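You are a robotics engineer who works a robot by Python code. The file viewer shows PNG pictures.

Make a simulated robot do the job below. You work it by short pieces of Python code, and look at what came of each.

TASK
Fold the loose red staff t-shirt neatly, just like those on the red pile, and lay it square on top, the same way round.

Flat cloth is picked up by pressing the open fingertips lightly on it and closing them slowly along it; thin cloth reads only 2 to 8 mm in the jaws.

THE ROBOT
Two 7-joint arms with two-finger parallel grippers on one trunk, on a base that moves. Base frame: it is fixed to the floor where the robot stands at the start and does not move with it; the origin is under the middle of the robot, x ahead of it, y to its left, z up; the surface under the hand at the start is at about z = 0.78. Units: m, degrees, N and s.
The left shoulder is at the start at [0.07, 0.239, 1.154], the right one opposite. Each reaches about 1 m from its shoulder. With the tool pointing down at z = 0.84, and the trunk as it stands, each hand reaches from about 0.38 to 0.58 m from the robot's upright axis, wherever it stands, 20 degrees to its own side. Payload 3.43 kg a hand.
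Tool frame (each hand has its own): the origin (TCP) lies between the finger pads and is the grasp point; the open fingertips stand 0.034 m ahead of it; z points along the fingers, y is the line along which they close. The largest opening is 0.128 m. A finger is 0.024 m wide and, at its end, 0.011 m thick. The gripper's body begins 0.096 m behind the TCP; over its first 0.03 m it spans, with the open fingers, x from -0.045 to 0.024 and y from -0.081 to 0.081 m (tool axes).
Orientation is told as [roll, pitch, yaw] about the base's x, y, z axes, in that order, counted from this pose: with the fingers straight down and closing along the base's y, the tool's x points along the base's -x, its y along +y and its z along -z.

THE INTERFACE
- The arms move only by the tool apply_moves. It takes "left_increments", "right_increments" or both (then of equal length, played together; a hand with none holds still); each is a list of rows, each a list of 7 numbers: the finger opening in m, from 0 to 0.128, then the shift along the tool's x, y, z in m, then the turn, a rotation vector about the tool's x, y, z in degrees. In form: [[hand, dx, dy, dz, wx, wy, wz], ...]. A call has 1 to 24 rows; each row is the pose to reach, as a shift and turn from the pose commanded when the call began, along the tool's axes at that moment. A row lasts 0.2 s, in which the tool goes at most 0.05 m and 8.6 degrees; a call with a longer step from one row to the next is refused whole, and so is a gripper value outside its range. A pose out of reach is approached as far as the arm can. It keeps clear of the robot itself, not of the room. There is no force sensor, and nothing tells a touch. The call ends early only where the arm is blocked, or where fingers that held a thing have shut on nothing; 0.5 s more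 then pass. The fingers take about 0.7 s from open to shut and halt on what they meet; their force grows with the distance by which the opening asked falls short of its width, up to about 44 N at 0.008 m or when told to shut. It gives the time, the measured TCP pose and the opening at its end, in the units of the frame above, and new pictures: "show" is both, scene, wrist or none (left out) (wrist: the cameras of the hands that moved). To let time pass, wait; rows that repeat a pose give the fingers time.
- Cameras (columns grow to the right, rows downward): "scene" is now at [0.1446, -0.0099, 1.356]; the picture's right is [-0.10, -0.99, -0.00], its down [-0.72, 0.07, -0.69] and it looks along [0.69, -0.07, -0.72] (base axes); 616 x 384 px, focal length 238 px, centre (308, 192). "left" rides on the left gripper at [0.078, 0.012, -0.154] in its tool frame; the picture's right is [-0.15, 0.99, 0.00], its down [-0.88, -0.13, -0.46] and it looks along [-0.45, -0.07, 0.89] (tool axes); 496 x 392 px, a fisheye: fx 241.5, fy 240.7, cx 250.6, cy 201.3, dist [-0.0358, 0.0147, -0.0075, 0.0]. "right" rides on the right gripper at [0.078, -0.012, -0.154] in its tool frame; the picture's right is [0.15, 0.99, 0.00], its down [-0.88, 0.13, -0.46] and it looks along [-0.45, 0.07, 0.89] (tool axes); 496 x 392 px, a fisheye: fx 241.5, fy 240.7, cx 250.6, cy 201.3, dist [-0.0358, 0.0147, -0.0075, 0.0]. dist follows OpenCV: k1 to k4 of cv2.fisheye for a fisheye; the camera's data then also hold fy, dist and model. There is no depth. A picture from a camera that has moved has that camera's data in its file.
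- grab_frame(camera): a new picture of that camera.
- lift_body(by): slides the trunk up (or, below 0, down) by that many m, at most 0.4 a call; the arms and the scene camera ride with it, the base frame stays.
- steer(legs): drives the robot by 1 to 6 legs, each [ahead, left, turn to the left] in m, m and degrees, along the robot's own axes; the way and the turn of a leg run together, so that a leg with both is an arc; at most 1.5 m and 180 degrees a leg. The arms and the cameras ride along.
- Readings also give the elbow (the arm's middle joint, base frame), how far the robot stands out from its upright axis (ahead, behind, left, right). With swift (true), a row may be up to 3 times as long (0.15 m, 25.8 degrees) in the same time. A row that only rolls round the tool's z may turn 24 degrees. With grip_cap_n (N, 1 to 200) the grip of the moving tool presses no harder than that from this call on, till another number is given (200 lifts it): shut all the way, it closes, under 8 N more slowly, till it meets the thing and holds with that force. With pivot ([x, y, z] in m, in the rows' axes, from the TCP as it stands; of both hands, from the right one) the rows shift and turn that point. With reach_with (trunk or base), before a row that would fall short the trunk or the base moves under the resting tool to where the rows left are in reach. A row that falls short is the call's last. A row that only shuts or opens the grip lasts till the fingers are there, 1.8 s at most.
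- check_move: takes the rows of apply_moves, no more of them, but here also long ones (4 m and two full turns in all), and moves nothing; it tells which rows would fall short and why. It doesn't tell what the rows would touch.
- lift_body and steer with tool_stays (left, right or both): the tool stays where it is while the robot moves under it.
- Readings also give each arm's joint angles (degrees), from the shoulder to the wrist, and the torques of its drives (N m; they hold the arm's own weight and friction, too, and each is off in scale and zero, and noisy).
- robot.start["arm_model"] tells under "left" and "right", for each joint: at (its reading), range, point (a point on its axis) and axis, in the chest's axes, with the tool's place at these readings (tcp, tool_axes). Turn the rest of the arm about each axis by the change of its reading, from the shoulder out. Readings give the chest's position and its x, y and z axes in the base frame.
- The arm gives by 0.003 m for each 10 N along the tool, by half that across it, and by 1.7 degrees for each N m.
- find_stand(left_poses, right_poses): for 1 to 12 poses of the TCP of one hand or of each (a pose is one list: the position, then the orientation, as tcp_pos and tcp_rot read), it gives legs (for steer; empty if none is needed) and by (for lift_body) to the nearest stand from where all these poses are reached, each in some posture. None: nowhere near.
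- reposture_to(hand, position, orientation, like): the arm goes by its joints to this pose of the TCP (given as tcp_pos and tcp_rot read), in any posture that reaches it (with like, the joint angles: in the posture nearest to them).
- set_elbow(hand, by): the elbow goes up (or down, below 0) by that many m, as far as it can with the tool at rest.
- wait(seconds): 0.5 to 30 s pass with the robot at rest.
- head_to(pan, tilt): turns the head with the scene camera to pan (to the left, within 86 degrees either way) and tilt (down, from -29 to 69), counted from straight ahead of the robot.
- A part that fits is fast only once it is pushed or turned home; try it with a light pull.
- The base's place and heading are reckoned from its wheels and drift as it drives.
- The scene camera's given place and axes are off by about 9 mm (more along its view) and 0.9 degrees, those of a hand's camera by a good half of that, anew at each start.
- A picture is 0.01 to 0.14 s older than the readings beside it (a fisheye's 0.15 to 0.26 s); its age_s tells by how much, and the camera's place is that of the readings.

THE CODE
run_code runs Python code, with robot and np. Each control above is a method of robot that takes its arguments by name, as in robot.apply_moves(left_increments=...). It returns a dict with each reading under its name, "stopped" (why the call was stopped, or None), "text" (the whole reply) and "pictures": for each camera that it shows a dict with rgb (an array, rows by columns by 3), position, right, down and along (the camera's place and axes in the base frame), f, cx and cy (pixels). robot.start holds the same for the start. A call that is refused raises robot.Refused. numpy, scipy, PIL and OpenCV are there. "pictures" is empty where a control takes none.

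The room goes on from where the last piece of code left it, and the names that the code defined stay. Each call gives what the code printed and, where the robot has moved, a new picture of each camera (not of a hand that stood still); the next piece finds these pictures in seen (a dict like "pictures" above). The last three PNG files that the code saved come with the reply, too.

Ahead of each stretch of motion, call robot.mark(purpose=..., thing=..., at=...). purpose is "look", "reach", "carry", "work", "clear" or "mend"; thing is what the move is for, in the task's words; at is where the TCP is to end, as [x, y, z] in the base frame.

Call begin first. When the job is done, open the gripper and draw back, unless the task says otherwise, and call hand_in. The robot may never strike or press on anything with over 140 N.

Request:
begin()

```text
The code runs in /workdir/runs/start0.
clock: 0.0
left_tcp_pos: [0.5829, 0.1219, 1.1168]
left_tcp_rot: [0.1, 0.1, 0.1]
left_gripper_width: 0.1279
left_joint angles: [111.3, 29.5, -89.5, 97.3, -70.2, 98.4, -110.6]
left_joint torques: [31.21, -3.4, 12.12, -1.8, 0.16, 0.17, 0.13]
left_elbow: [0.432, 0.422, 1.295]
right_tcp_pos: [0.4582, -0.2516, 1.0638]
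right_tcp_rot: [0.0, 0.1, 0.0]
right_gripper_width: 0.1279
right_joint angles: [108.4, 53.3, -86.4, 126.5, -70.3, 97.9, -105.1]
right_joint torques: [24.69, -3.72, 5.46, -4.6, -0.03, -0.11, 0.03]
right_elbow: [0.337, -0.563, 1.245]
trunk travel left (down, up): [-0.634, 0.306]
robot x, y, heading: [-0.0006, -0.0004, -0.1]
stands out: [0.63, 0.3, 0.49, 0.64]
chest position: [0.0046, -0.0007, 1.1535]
chest axes: [[1.0, 0.0, -0.004], [0.0, 1.0, 0.0006], [0.004, -0.0006, 1.0]]
head pan, tilt: [-5.8, 45.8]
at 0 s; pictures: scene, right, left
```

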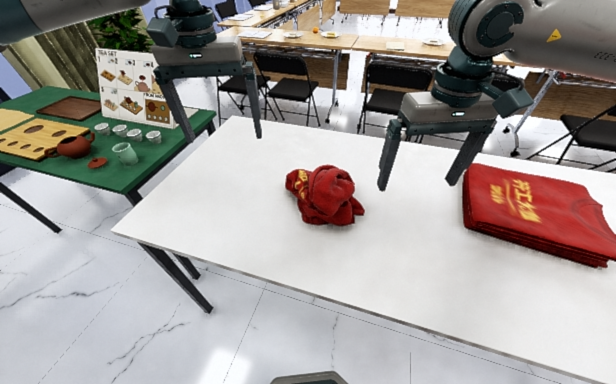

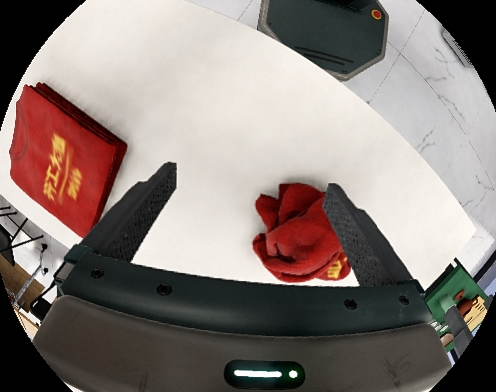

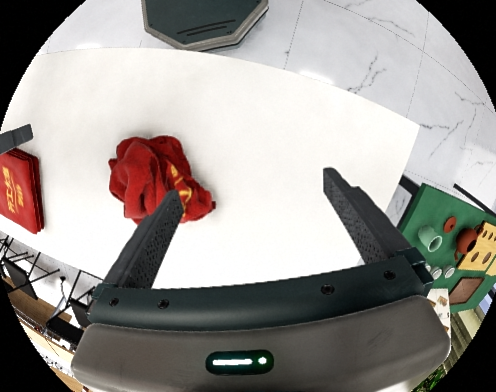

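```python
import cv2, json
from PIL import Image
print(robot.start.keys())
for k,v in robot.start['pictures'].items():
    print(k,{a:(b if a!='rgb' else b.shape) for a,b in v.items()})
print(robot.start['arm_model'])
def save(img,name,s=1,box=None):
    if box is not None:
        img=img[box[1]:box[3],box[0]:box[2]]
    im=cv2.resize(np.ascontiguousarray(img),None,fx=s,fy=s,interpolation=cv2.INTER_CUBIC)
    Image.fromarray(im).save(name)
P0=robot.start['pictures']
save(P0['scene']['rgb'],'a.png',2.5)
save(P0['right']['rgb'],'b.png',3)
save(P0['left']['rgb'],'c.png',3)
import os; print(os.getcwd())
```

```text
dict_keys(['stopped', 'text', 'clock', 'left_tcp_pos', 'left_tcp_rot', 'left_gripper_width', 'left_joint angles', 'left_joint torques', 'left_elbow', 'right_tcp_pos', 'right_tcp_rot', 'right_gripper_width', 'right_joint angles', 'right_joint torques', 'right_elbow', 'trunk travel left (down, up)', 'robot x, y, heading', 'stands out', 'chest position', 'chest axes', 'head pan, tilt', 'pictures', 'arm_model'])
scene {'position': array([ 0.1446, -0.0099,  1.356 ]), 'right': array([-1.005e-01, -9.949e-01, -2.000e-04]), 'down': array([-0.7159,  0.0725, -0.6945]), 'along': array([ 0.691 , -0.0696, -0.7195]), 'f': 238.4, 'cx': 308.0, 'cy': 192.0, 'age_s': 0.046, 'rgb': (384, 616, 3)}
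right {'position': array([ 0.3814, -0.2632,  1.2173]), 'right': array([-0.1466,  0.9891,  0.002 ]), 'down': array([0.8811, 0.1298, 0.4547]), 'along': array([ 0.4496,  0.0685, -0.8906]), 'f': 241.5, 'cx': 250.6, 'cy': 201.3, 'fy': 240.7, 'dist': array([-0.0358,  0.0147, -0.0075,  0.    ]), 'model': 'fisheye', 'age_s': 0.188, 'rgb': (392, 496, 3)}
left {'position': array([0.5062, 0.1327, 1.2699]), 'right': array([0.1446, 0.9895, 0.0029]), 'down': array([ 0.8815, -0.1301,  0.4539]), 'along': array([ 0.4495, -0.063 , -0.891 ]), 'f': 241.5, 'cx': 250.6, 'cy': 201.3, 'fy': 240.7, 'dist': array([-0.0358,  0.0147, -0.0075,  0.    ]), 'model': 'fisheye', 'age_s': 0.177, 'rgb': (392, 496, 3)}
{'left': {'at': [111.29, 29.47, -89.48, 97.29, -70.21, 98.37, -110.59], 'range': [[-66.0, 170.0], [-23.0, 147.0], [-147.0, 147.0], [2.0, 144.0], [-164.0, 164.0], [-115.0, 115.0], [-172.0, 172.0]], 'point': [[0.0654, 0.164, 0.0005], [0.0654, 0.2402, 0.0005], [0.1695, 0.3034, 0.0415], [0.4272, 0.4226, 0.1434], [0.4927, 0.3352, 0.1704], [0.5723, 0.1232, 0.2041], [0.5727, 0.1233, 0.1491]], 'axis': [[0.0, -1.0, 0.0006], [-0.3669, 0.0006, 0.9303], [-0.8099, -0.4921, -0.3191], [0.3711, -0.0085, -0.9286], [-0.3478, 0.9259, -0.1475], [0.9358, 0.3525, 0.0061], [-0.0065, -0.0003, 1.0]], 'slides': [False, False, False, False, False, False, False], 'tcp': [0.5738, 0.1233, -0.0319], 'tool_axes': [[-1.0, -0.0009, -0.0065], [-0.0009, 1.0, 0.0003], [0.0065, 0.0003, -1.0]]}, 'right': {'at': [108.35, 53.27, -86.44, 126.45, -70.32, 97.91, -105.06], 'range': [[-66.0, 170.0], [-23.0, 147.0], [-147.0, 147.0], [2.0, 144.0], [-164.0, 164.0], [-115.0, 115.0], [-172.0, 172.0]], 'point': [[0.0654, -0.1626, 0.0007], [0.0654, -0.2387, 0.0008], [0.1382, -0.3417, 0.0253], [0.3323, -0.5625, 0.0929], [0.3892, -0.469, 0.1189],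 [0.4481, -0.2501, 0.1506], [0.4484, -0.2501, 0.0956]], 'axis': [[0.0, -1.0, 0.0006], [0.3187, -0.0006, -0.9479], [0.5669, -0.8013, 0.1911], [-0.3652, -0.0365, 0.9302], [0.2572, 0.9564, 0.1385], [-0.9654, 0.2606, -0.0067], [0.0067, -0.0009, -1.0]], 'slides': [False, False, False, False, False, False, False], 'tcp': [0.4497, -0.2503, -0.0854], 'tool_axes': [[-1.0, 0.0008, -0.0067], [0.0008, 1.0, -0.0009], [0.0067, -0.0009, -1.0]]}}
/workdir/runs/start0
at 0 s; pictures: a.png, b.png, c.png
```

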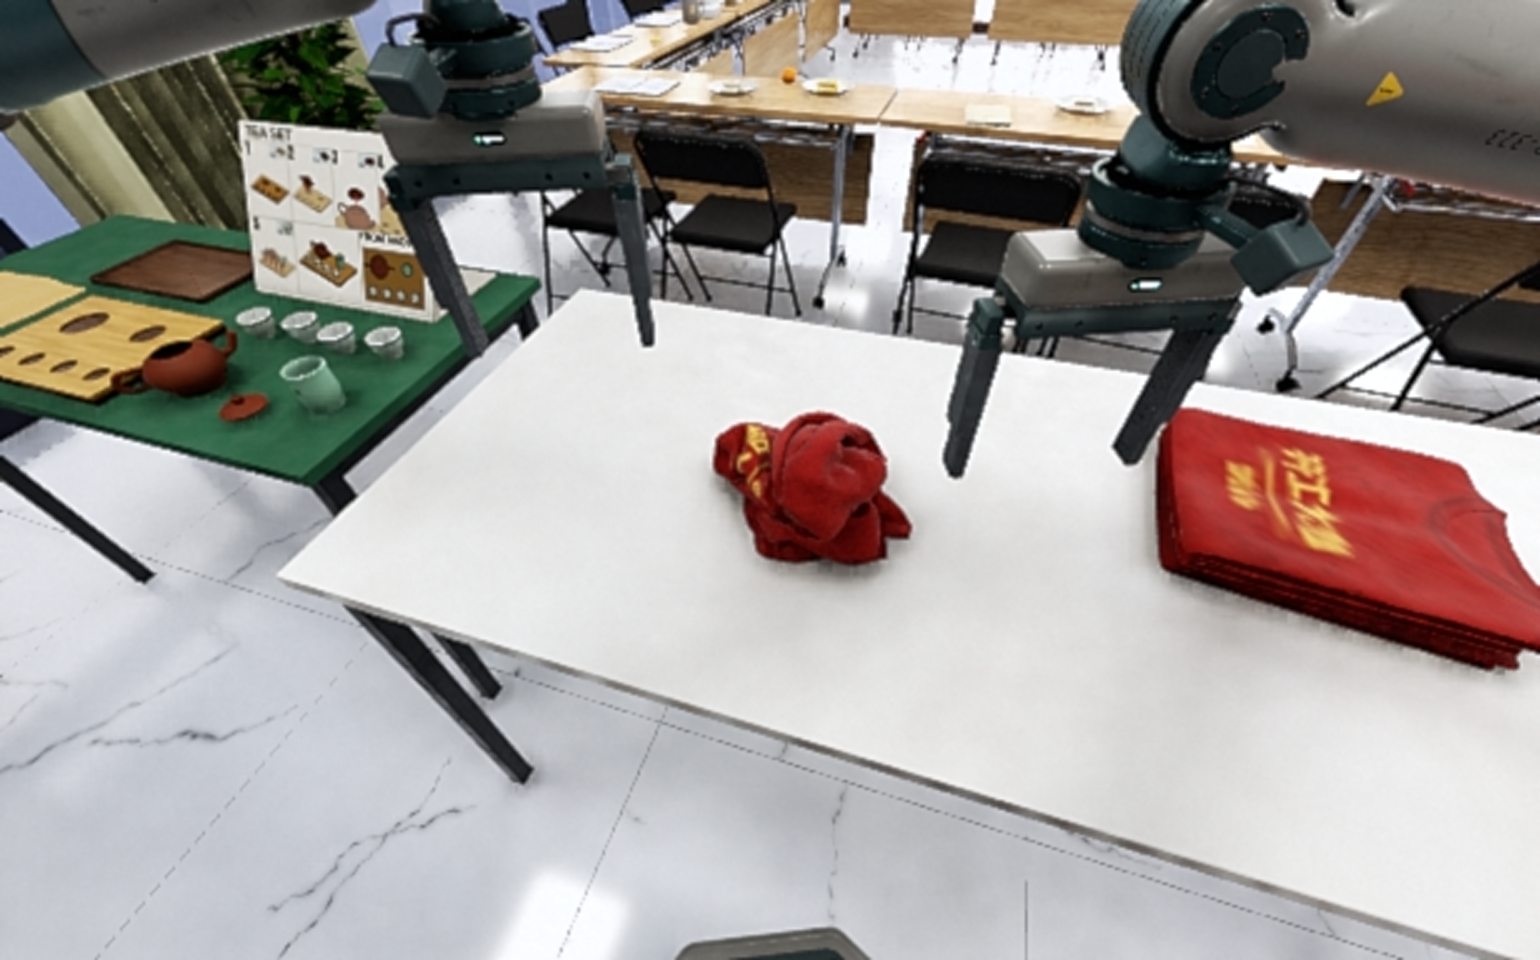

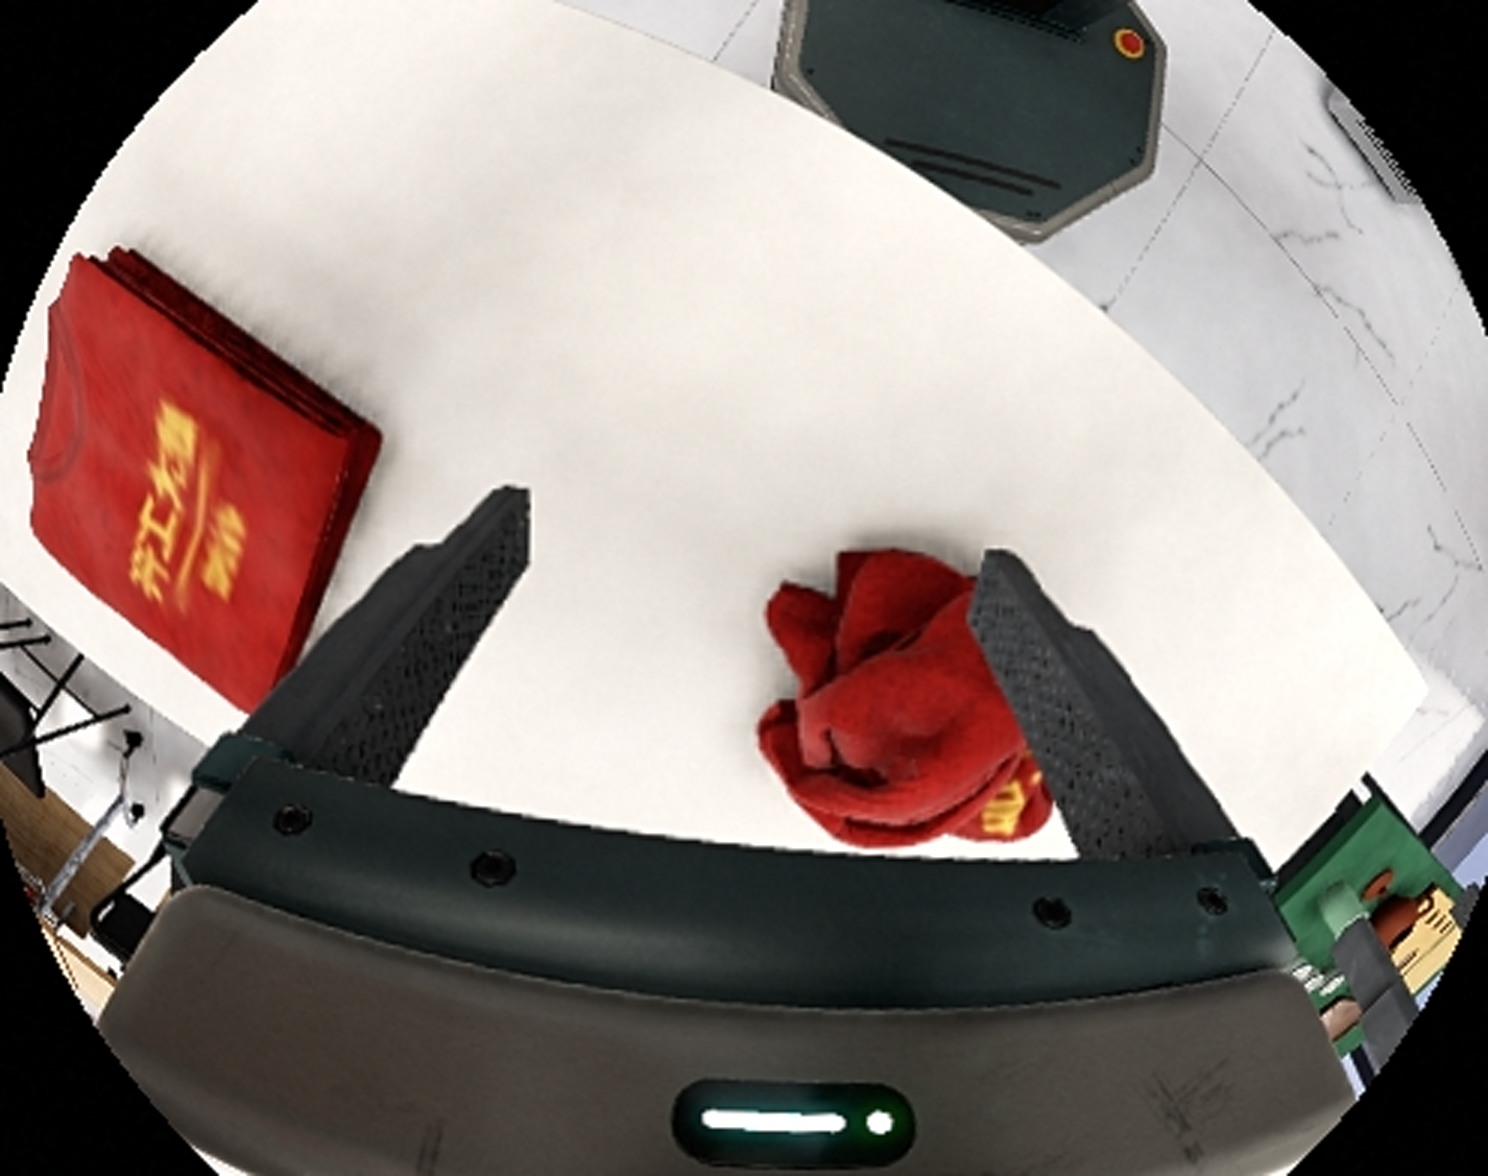

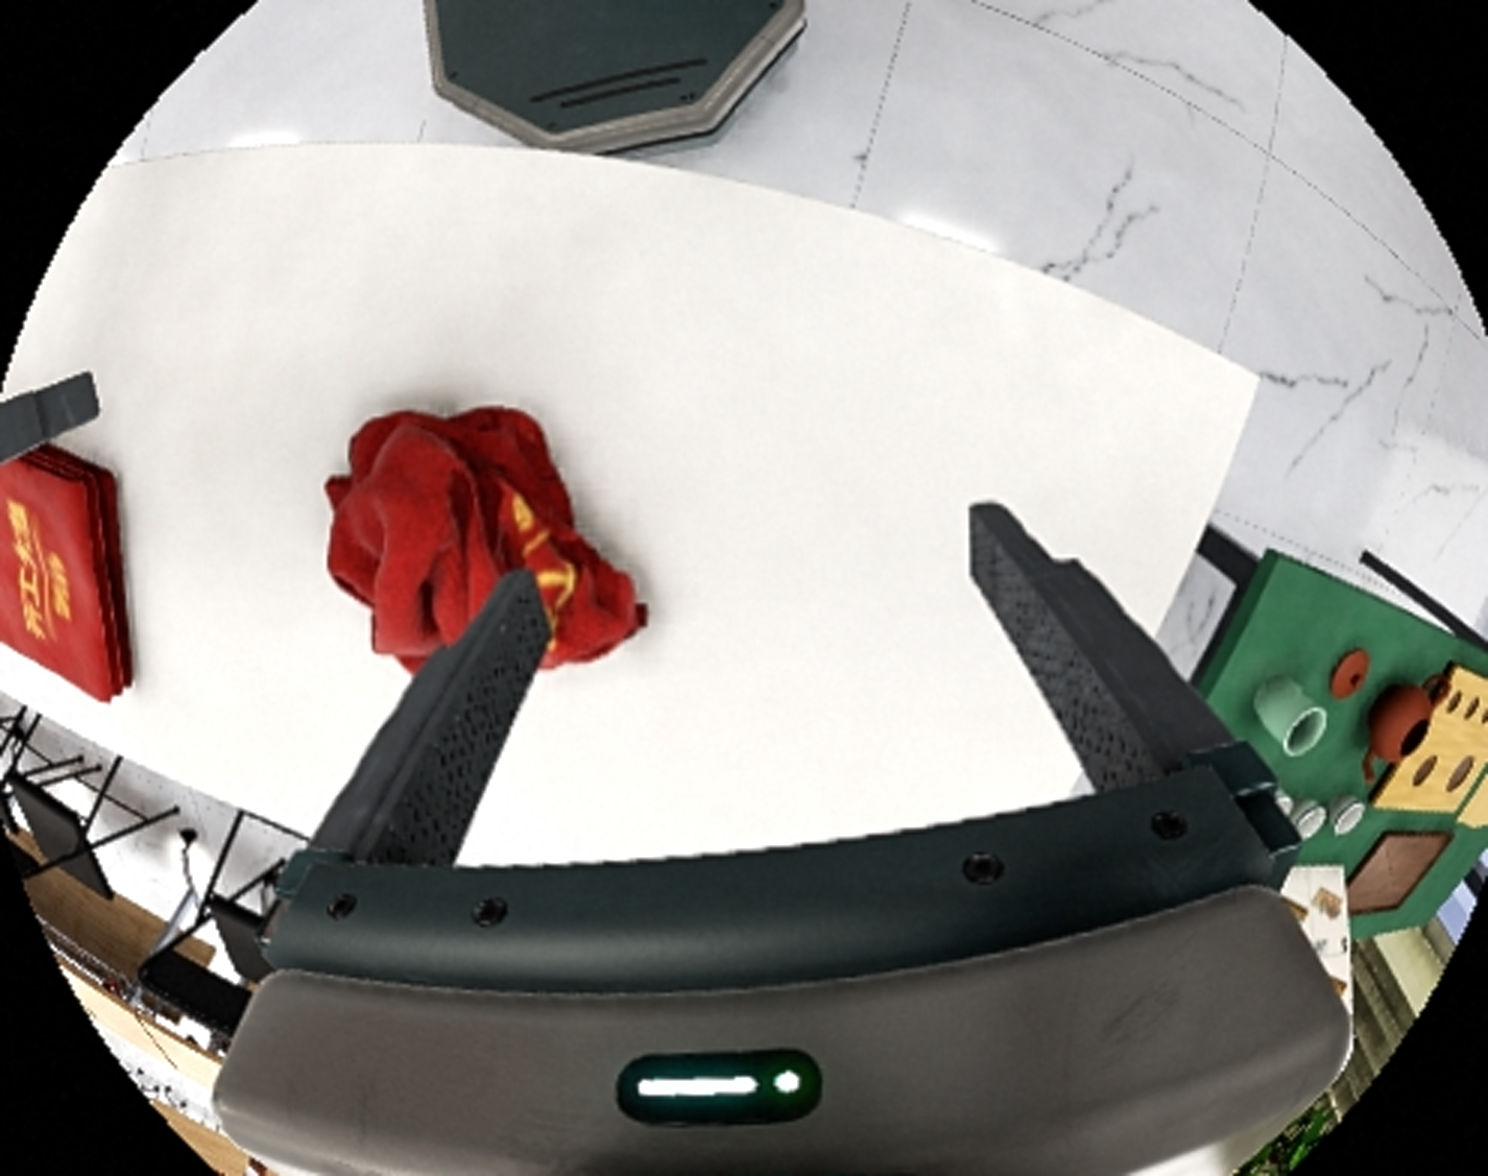

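```python
from scipy.spatial.transform import Rotation as Rot
def cam_R(c): 
    return np.array([c['right'],c['down'],c['along']],float)
def proj(c,X):
    X=np.asarray(X,float); p=(X-c['position'])@cam_R(c).T
    if c.get('model')=='fisheye':
        r=np.hypot(p[...,0],p[...,1])+1e-12; th=np.arctan2(r,p[...,2]); k=c['dist']
        td=th*(1+k[0]*th**2+k[1]*th**4+k[2]*th**6+k[3]*th**8)
        u=c['cx']+c['f']*td*p[...,0]/r; v=c['cy']+c['fy']*td*p[...,1]/r
        bad=th>1.4
    else:
        z=np.where(p[...,2]>1e-3,p[...,2],1e-3)
        u=c['cx']+c['f']*p[...,0]/z; v=c['cy']+c['f']*p[...,1]/z; bad=p[...,2]<1e-3
    return np.stack([np.where(bad,-1e4,u),np.where(bad,-1e4,v)],-1)
def ray(c,u,v):
    if c.get('model')=='fisheye':
        a=(u-c['cx'])/c['f']; b=(v-c['cy'])/c['fy']; td=np.hypot(a,b)+1e-12; k=c['dist']; th=td
        for i in range(20): th=td/(1+k[0]*th**2+k[1]*th**4+k[2]*th**6+k[3]*th**8)
        d=np.array([np.sin(th)*a/td,np.sin(th)*b/td,np.cos(th)])
    else:
        d=np.array([(u-c['cx'])/c['f'],(v-c['cy'])/c['f'],1.]); d/=np.linalg.norm(d)
    return d@cam_R(c)
def onz(c,u,v,z=0.78):
    d=ray(c,u,v); return c['position']+d*(z-c['position'][2])/d[2]
def tri(*obs):
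    A=np.zeros((3,3)); b=np.zeros(3)
    for c,u,v in obs:
        d=ray(c,u,v); M=np.eye(3)-np.outer(d,d); A+=M; b+=M@c['position']
    X=np.linalg.solve(A,b)
    res=[np.linalg.norm(np.cross(ray(c,u,v),X-c['position'])) for c,u,v in obs]
    return X.round(4),np.round(res,4)
def top(c,name=None,z=0.78,xr=(0.1,1.1),yr=(-1.0,0.7),ppm=900,grid=0.1):
    xs=np.arange(xr[1],xr[0],-1/ppm); ys=np.arange(yr[1],yr[0],-1/ppm)
    X=np.stack([*np.meshgrid(xs,ys,indexing='ij'),np.full((len(xs),len(ys)),z)],-1)
    uv=proj(c,X).astype(np.float32)
    im=cv2.remap(np.ascontiguousarray(c['rgb']),uv[...,0],uv[...,1],cv2.INTER_CUBIC)
    if grid:
        ov=im.copy()
        for x in np.arange(np.ceil(xr[0]/grid)*grid,xr[1],grid):
            r=int((xr[1]-x)*ppm); cv2.line(ov,(0,r),(im.shape[1],r),(0,120,255),1)
        for y in np.arange(np.ceil(yr[0]/grid)*grid,yr[1],grid):
            q=int((yr[1]-y)*ppm); cv2.line(ov,(q,0),(q,im.shape[0]),(0,120,255),1)
        im=cv2.addWeighted(im,.6,ov,.4,0)
        for x in np.arange(np.ceil(xr[0]/grid)*grid,xr[1],grid):
            r=int((xr[1]-x)*ppm); cv2.putText(im,'%.2f'%x,(2,r-2),0,.45,(0,80,255),1)
        for y in np.arange(np.ceil(yr[0]/grid)*grid,yr[1],grid):
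            q=int((yr[1]-y)*ppm); cv2.putText(im,'%.2f'%y,(q+2,12),0,.45,(0,80,255),1)
    if name: Image.fromarray(im).save(name)
    return im
for k,n in zip(['scene','right','left'],'abc'): top(P0[k],n+'.png')
S,R_,L_=P0['scene'],P0['right'],P0['left']
print('table corner',tri((S,279/2.5,577/2.5),(R_,1428/3,690/3),(L_,1259/3,376/3)))
print('pile near-left top',tri((S,1167/2.5,540/2.5),(R_,352/3,432/3)))
print('pile near-left bottom',tri((S,1165/2.5,570/2.5),(R_,382/3,435/3)))
```

```text
table corner (array([0.594 , 0.5149, 0.7983]), array([0.011 , 0.0077, 0.0099]))
pile near-left top (array([ 0.4884, -0.4682,  0.8621]), array([0.0045, 0.0045]))
pile near-left bottom (array([ 0.5021, -0.4944,  0.793 ]), array([0.0075, 0.0075]))
at 0 s; pictures: a.png, b.png, c.png
```

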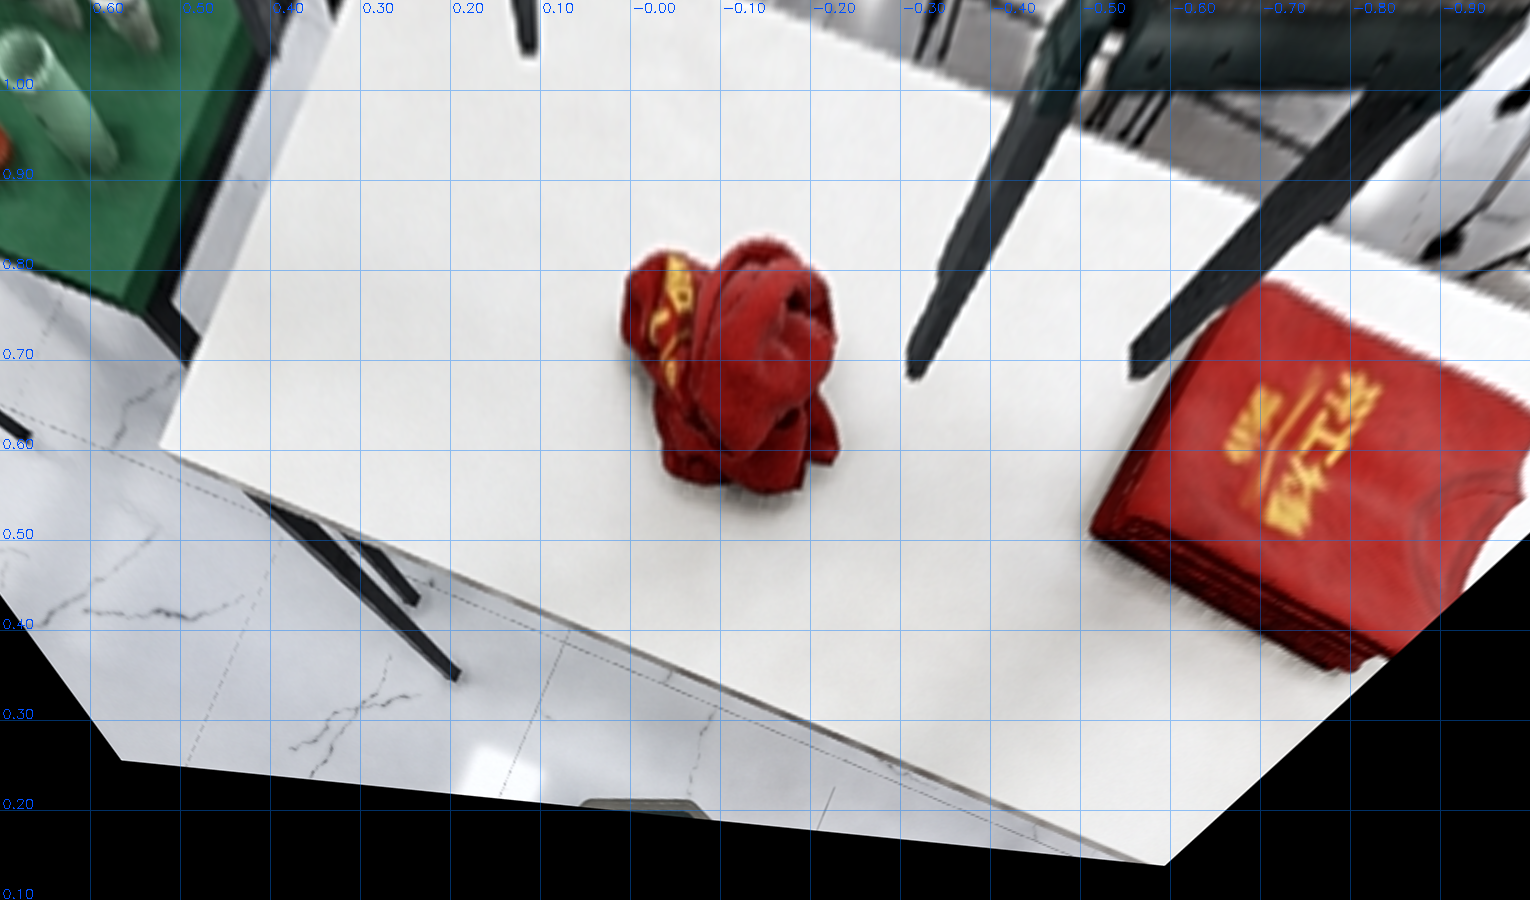

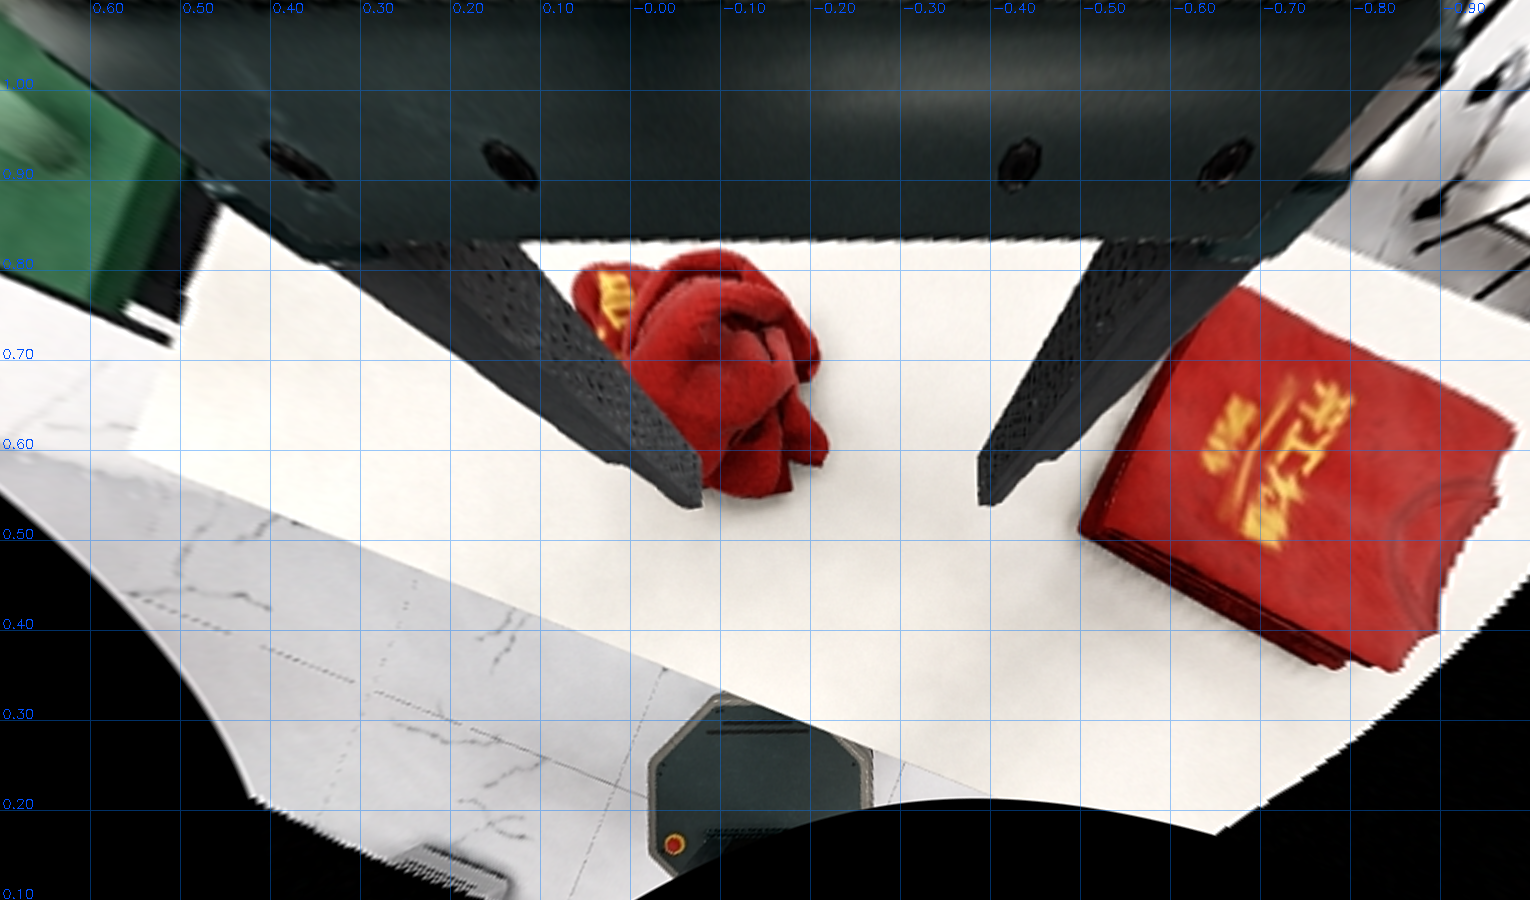

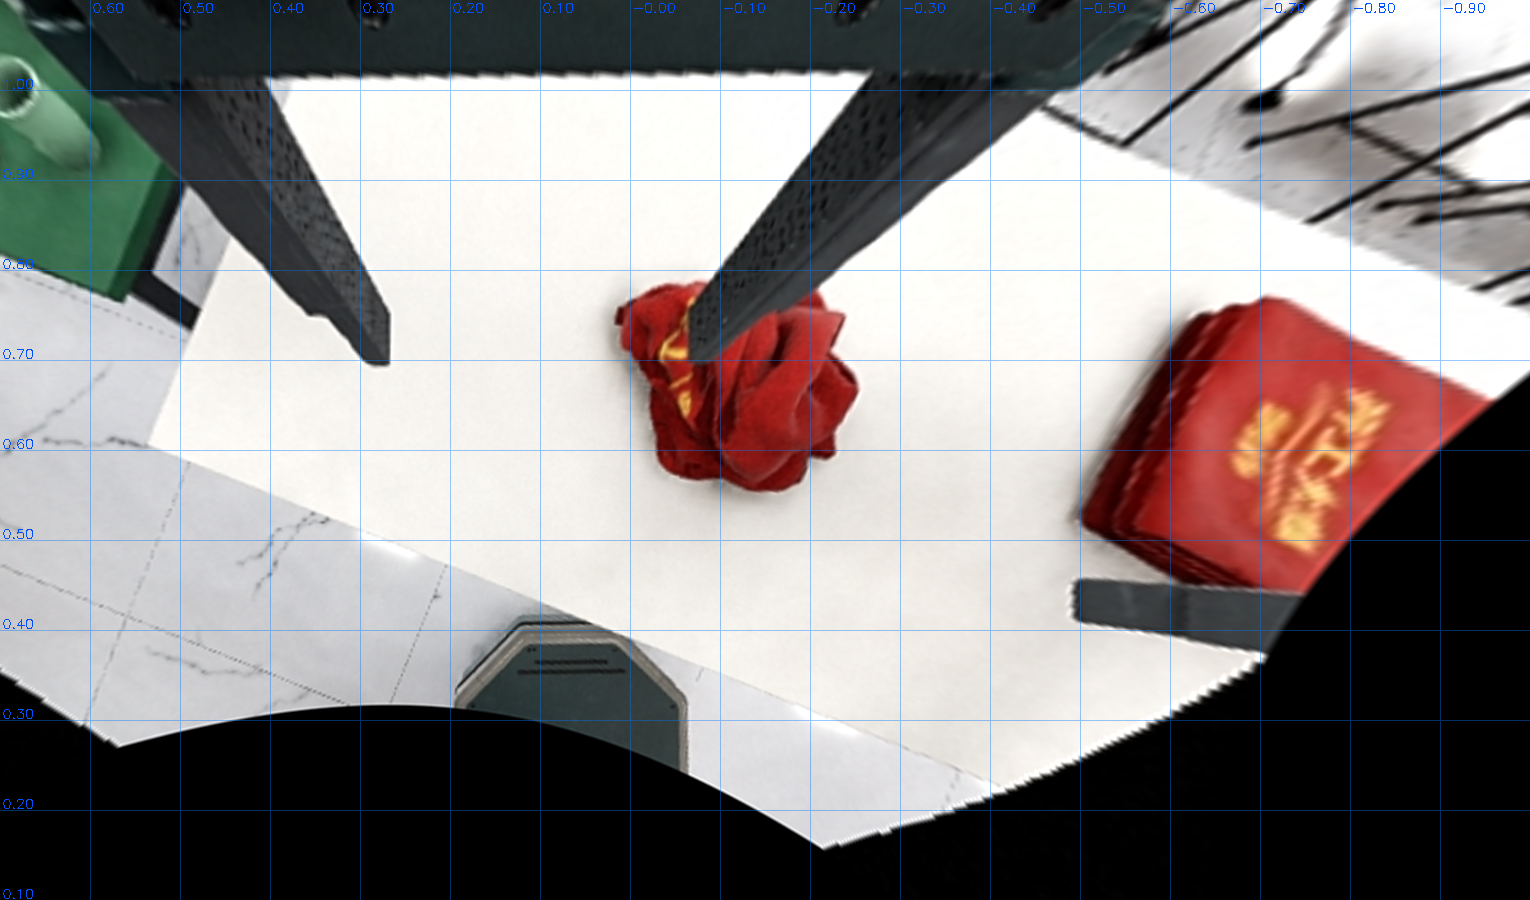

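```python
from scipy.optimize import least_squares
AM=robot.start['arm_model']
def fk(h,q,full=False):
    m=AM[h]; R=np.eye(3); t=np.zeros(3); pts=[]
    for i in range(7):
        a=np.array(m['axis'][i]); a=a/np.linalg.norm(a); p=np.array(m['point'][i])
        pts.append(R@p+t)
        Ri=Rot.from_rotvec(a*np.radians(q[i]-m['at'][i])).as_matrix()
        t=R@(p-Ri@p)+t; R=R@Ri
    P=R@np.array(m['tcp'])+t; A=R@np.array(m['tool_axes']).T
    return (P,A,np.array(pts)) if full else (P,A)
R0=np.diag([-1.,1,-1])
def rpy2R(r): return Rot.from_euler('xyz',r,degrees=True).as_matrix()@R0
def R2rpy(R): return Rot.from_matrix(R@R0.T).as_euler('xyz',degrees=True)
def ik(h,P,A,q0=None):
    m=AM[h]; rg=np.array(m['range']); q0=np.array(m['at'] if q0 is None else q0,float)
    def f(q):
        p,a=fk(h,q); return np.r_[(p-P)*10,Rot.from_matrix(a@A.T).as_rotvec(),1e-5*(q-q0)]
    s=least_squares(f,np.clip(q0,rg[:,0]+3.1,rg[:,1]-3.1),bounds=(rg[:,0]+3,rg[:,1]-3),max_nfev=60)
    return s.x,np.linalg.norm(s.fun[:6])
for x in [0.25,0.3,0.4,0.5,0.6,0.7,0.8]:
    out=[]
    for y in [-0.2,0,0.2,0.4]:
        q,e=ik('left',np.array([x,y,0.81-1.1535]),R0); out.append((round(e,3),q.round().astype(int).tolist()))
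    print(x,out)
import inspect
print([a for a in dir(robot) if not a.startswith('_')])
for x in [0.3,0.4,0.6,0.7,0.8]:
    r=robot.check_move(left_increments=[[0.128,-(x-0.5829),0.1,1.1168-0.81,0,0,0]]); print(x,r['text'])
```

```text
0.25 [(np.float64(0.0), [77, -19, -100, 112, -104, 89, -48]), (np.float64(0.028), [91, 0, -115, 141, -107, 74, -37]), (np.float64(0.448), [108, 25, -144, 141, -87, 47, -83]), (np.float64(0.248), [120, 95, -144, 141, -97, 78, -133])]
0.3 [(np.float64(0.0), [82, -16, -102, 108, -100, 83, -55]), (np.float64(0.0), [80, 10, -103, 137, -108, 87, -51]), (np.float64(0.271), [103, 36, -133, 141, -96, 59, -81]), (np.float64(0.1), [118, 85, -144, 141, -104, 72, -124])]
0.4 [(np.float64(0.0), [86, -12, -103, 96, -95, 78, -71]), (np.float64(0.0), [85, 15, -104, 124, -102, 80, -70]), (np.float64(0.0), [82, 47, -102, 137, -107, 82, -89]), (np.float64(0.0), [88, 77, -109, 131, -104, 75, -124])]
0.5 [(np.float64(0.0), [86, -11, -103, 81, -91, 77, -88]), (np.float64(0.0), [87, 16, -103, 108, -97, 77, -87]), (np.float64(0.0), [86, 44, -103, 119, -101, 78, -103]), (np.float64(0.0), [85, 67, -102, 114, -99, 76, -132])]
0.6 [(np.float64(0.0), [85, -14, -103, 58, -87, 78, -107]), (np.float64(0.0), [86, 14, -102, 89, -93, 77, -104]), (np.float64(0.0), [87, 38, -102, 100, -95, 76, -117]), (np.float64(0.0), [88, 56, -104, 95, -92, 74, -141])]
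0.7 [(np.float64(0.104), [80, -20, -90, 32, -98, 78, -128]), (np.float64(0.0), [86, 7, -102, 63, -87, 77, -123]), (np.float64(0.0), [86, 29, -101, 76, -90, 77, -133]), (np.float64(0.0), [86, 44, -101, 71, -88, 76, -153])]
0.8 [(np.float64(0.412), [79, -20, -90, 22, -99, 61, -137]), (np.float64(0.05), [81, -14, -92, 10, -92, 79, -156]), (np.float64(0.0), [83, 14, -96, 39, -88, 80, -155]), (np.float64(0.061), [82, 28, -94, 37, -90, 78, -169])]
['Refused', 'start']
0.3 left hand would fall short: row 1 (row 1: joint 4 at its end (1 is at the shoulder); short by 0.118 m and 0.0 degrees; the last pose is in reach with the trunk moved by 0.15 m; with reach_with the robot looks for a place from which the rows are in reach)
0.4 every row is in reach
0.6 every row is in reach
0.7 every row is in reach
0.8 every row is in reach
at 0 s; pictures: scene
```

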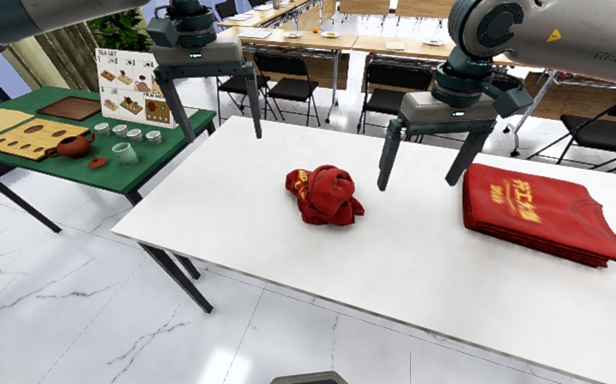

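```python
def avg(cam,n=6):
    fs=[robot.grab_frame(camera=cam) for i in range(n)]
    fs=[f['pictures'][cam] if 'pictures' in f else f for f in fs]
    c=dict(fs[-1]); c['rgb']=np.mean([f['rgb'].astype(float) for f in fs],0).round().astype(np.uint8); return c
S=avg('scene'); R_=avg('right'); L_=avg('left')
ims=[]
for z in [0.82,0.835,0.85]:
    ims.append(np.hstack([top(c,z=z,xr=(0.3,0.8),yr=(-0.95,-0.42),ppm=900,grid=0.05) for c in (S,R_,L_)]))
Image.fromarray(np.vstack(ims)).save('a.png')
def gam(im,g=0.6): return (255*(im/255.)**g).astype(np.uint8)
save(gam(S['rgb']),'b.png',8,(450,150,616,280))
save(gam(R_['rgb']),'c.png',7,(0,70,140,245))
```

```text
at 0 s; pictures: a.png, b.png, c.png
```

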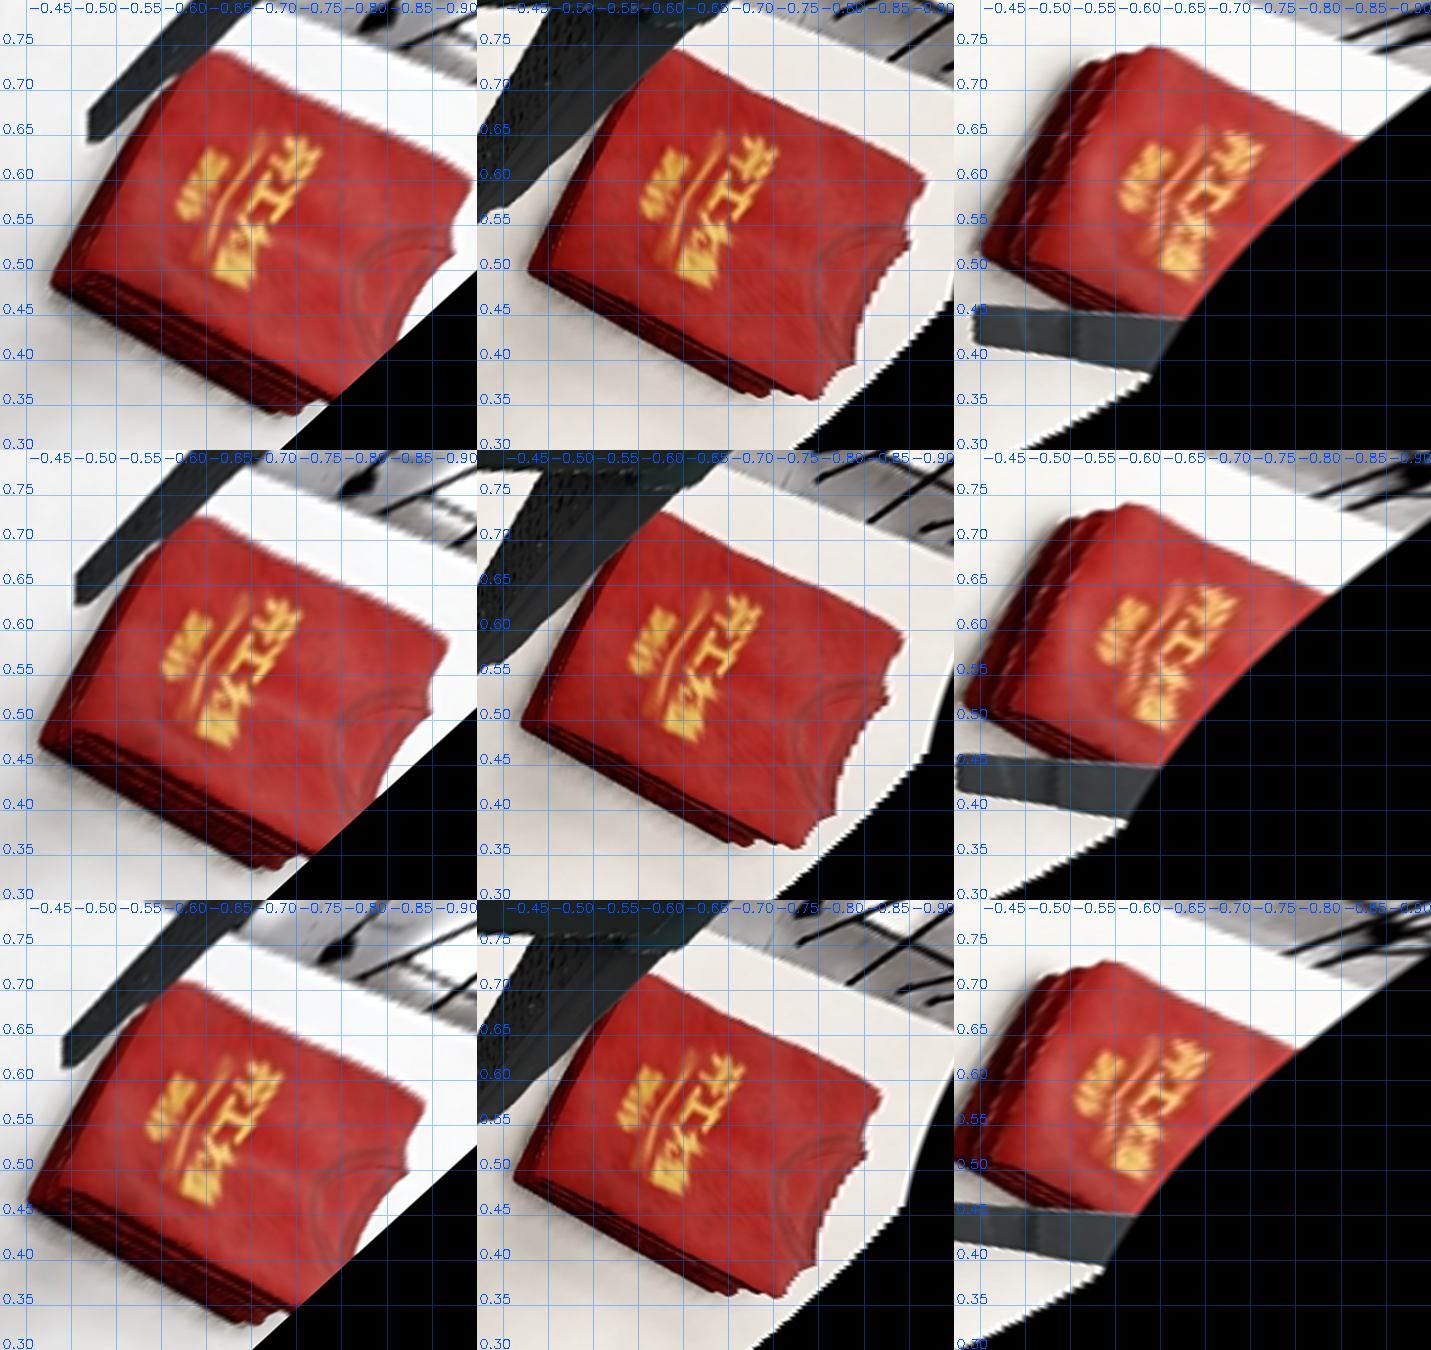

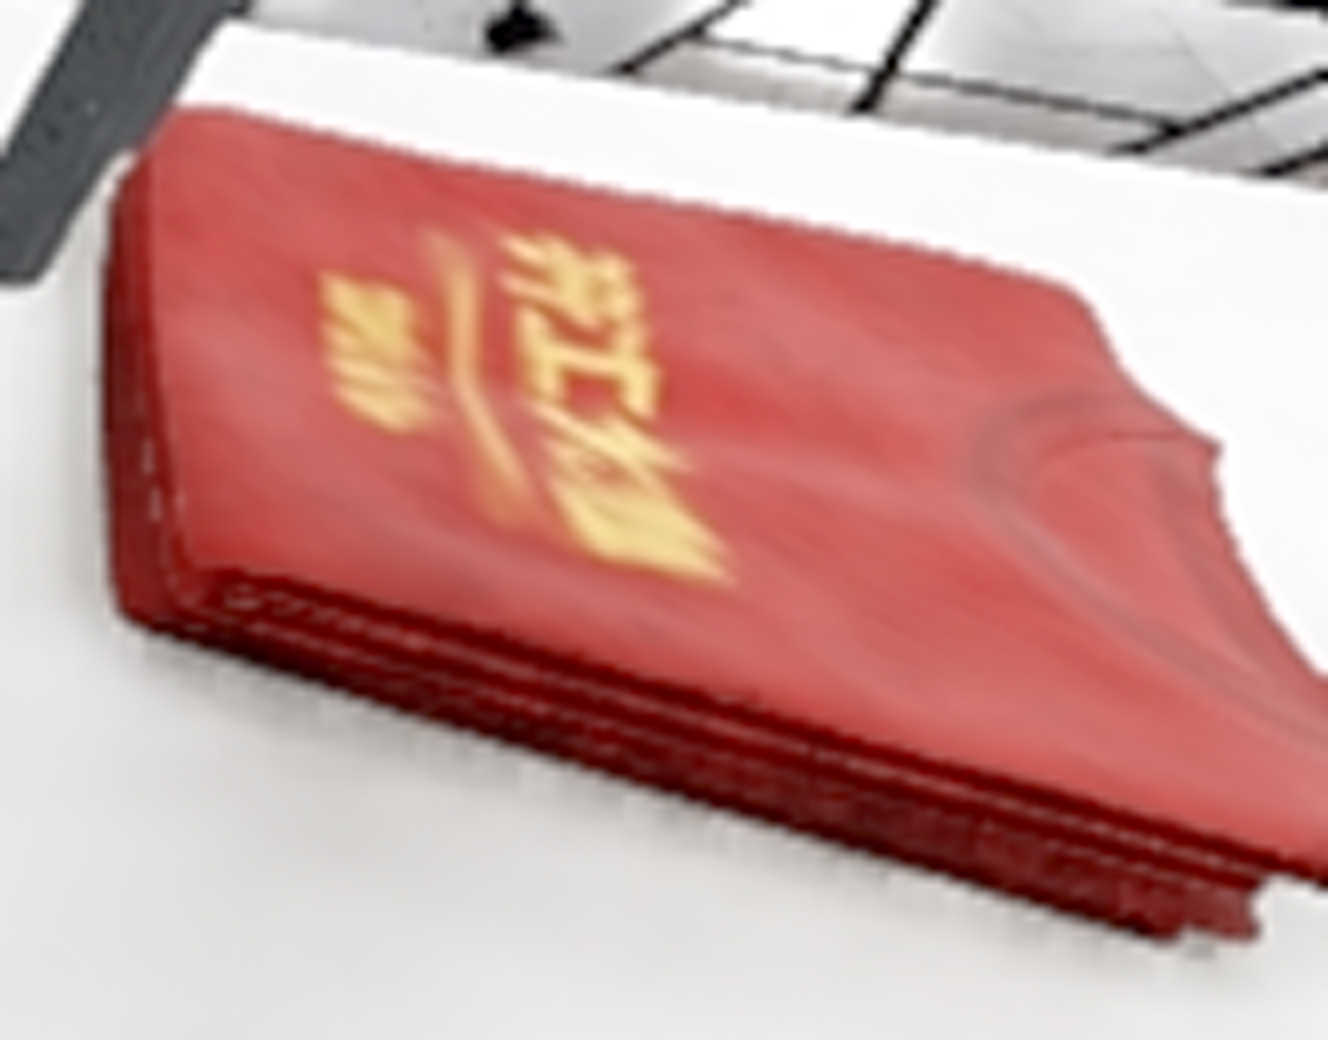

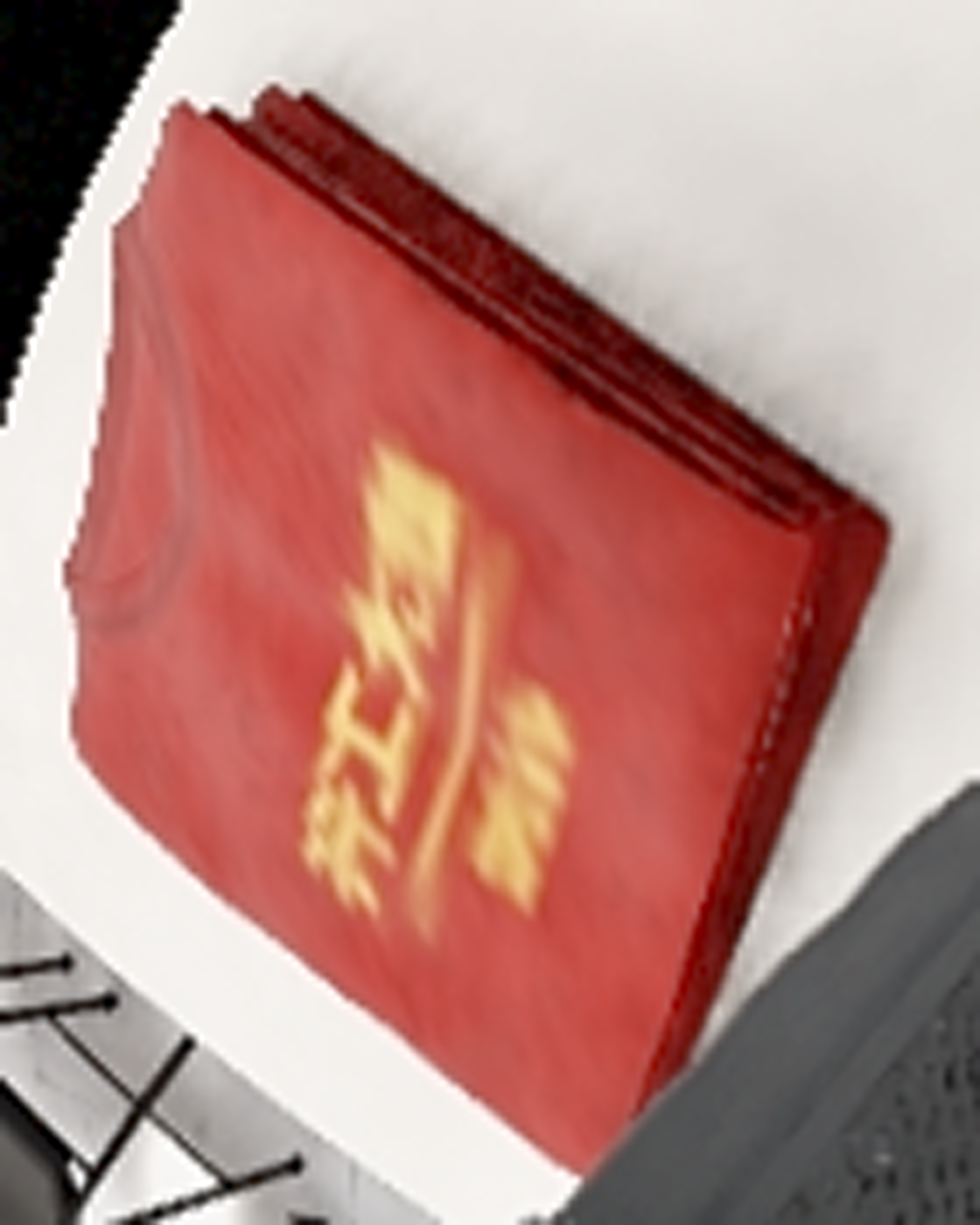

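```python
def enh(im,lo=0,hi=230,g=0.8):
    r=im[...,0].astype(float); r=np.clip((r-lo)/(hi-lo),0,1)**g*255
    o=np.stack([r,r*0.8+im[...,1]*0.2,r*0.75],-1); 
    m=(im[...,0].astype(int)-im[...,1])<25
    o[m]=im[m]*np.array([0.5,0.6,0.8]); return np.clip(o,0,255).astype(np.uint8)
save(enh(S['rgb']),'a.png',12,(275,155,375,235))
save(enh(R_['rgb']),'b.png',9,(240,170,365,295))
save(enh(L_['rgb']),'c.png',9,(100,125,225,235))
```

```text
at 0 s; pictures: a.png, b.png, c.png
```

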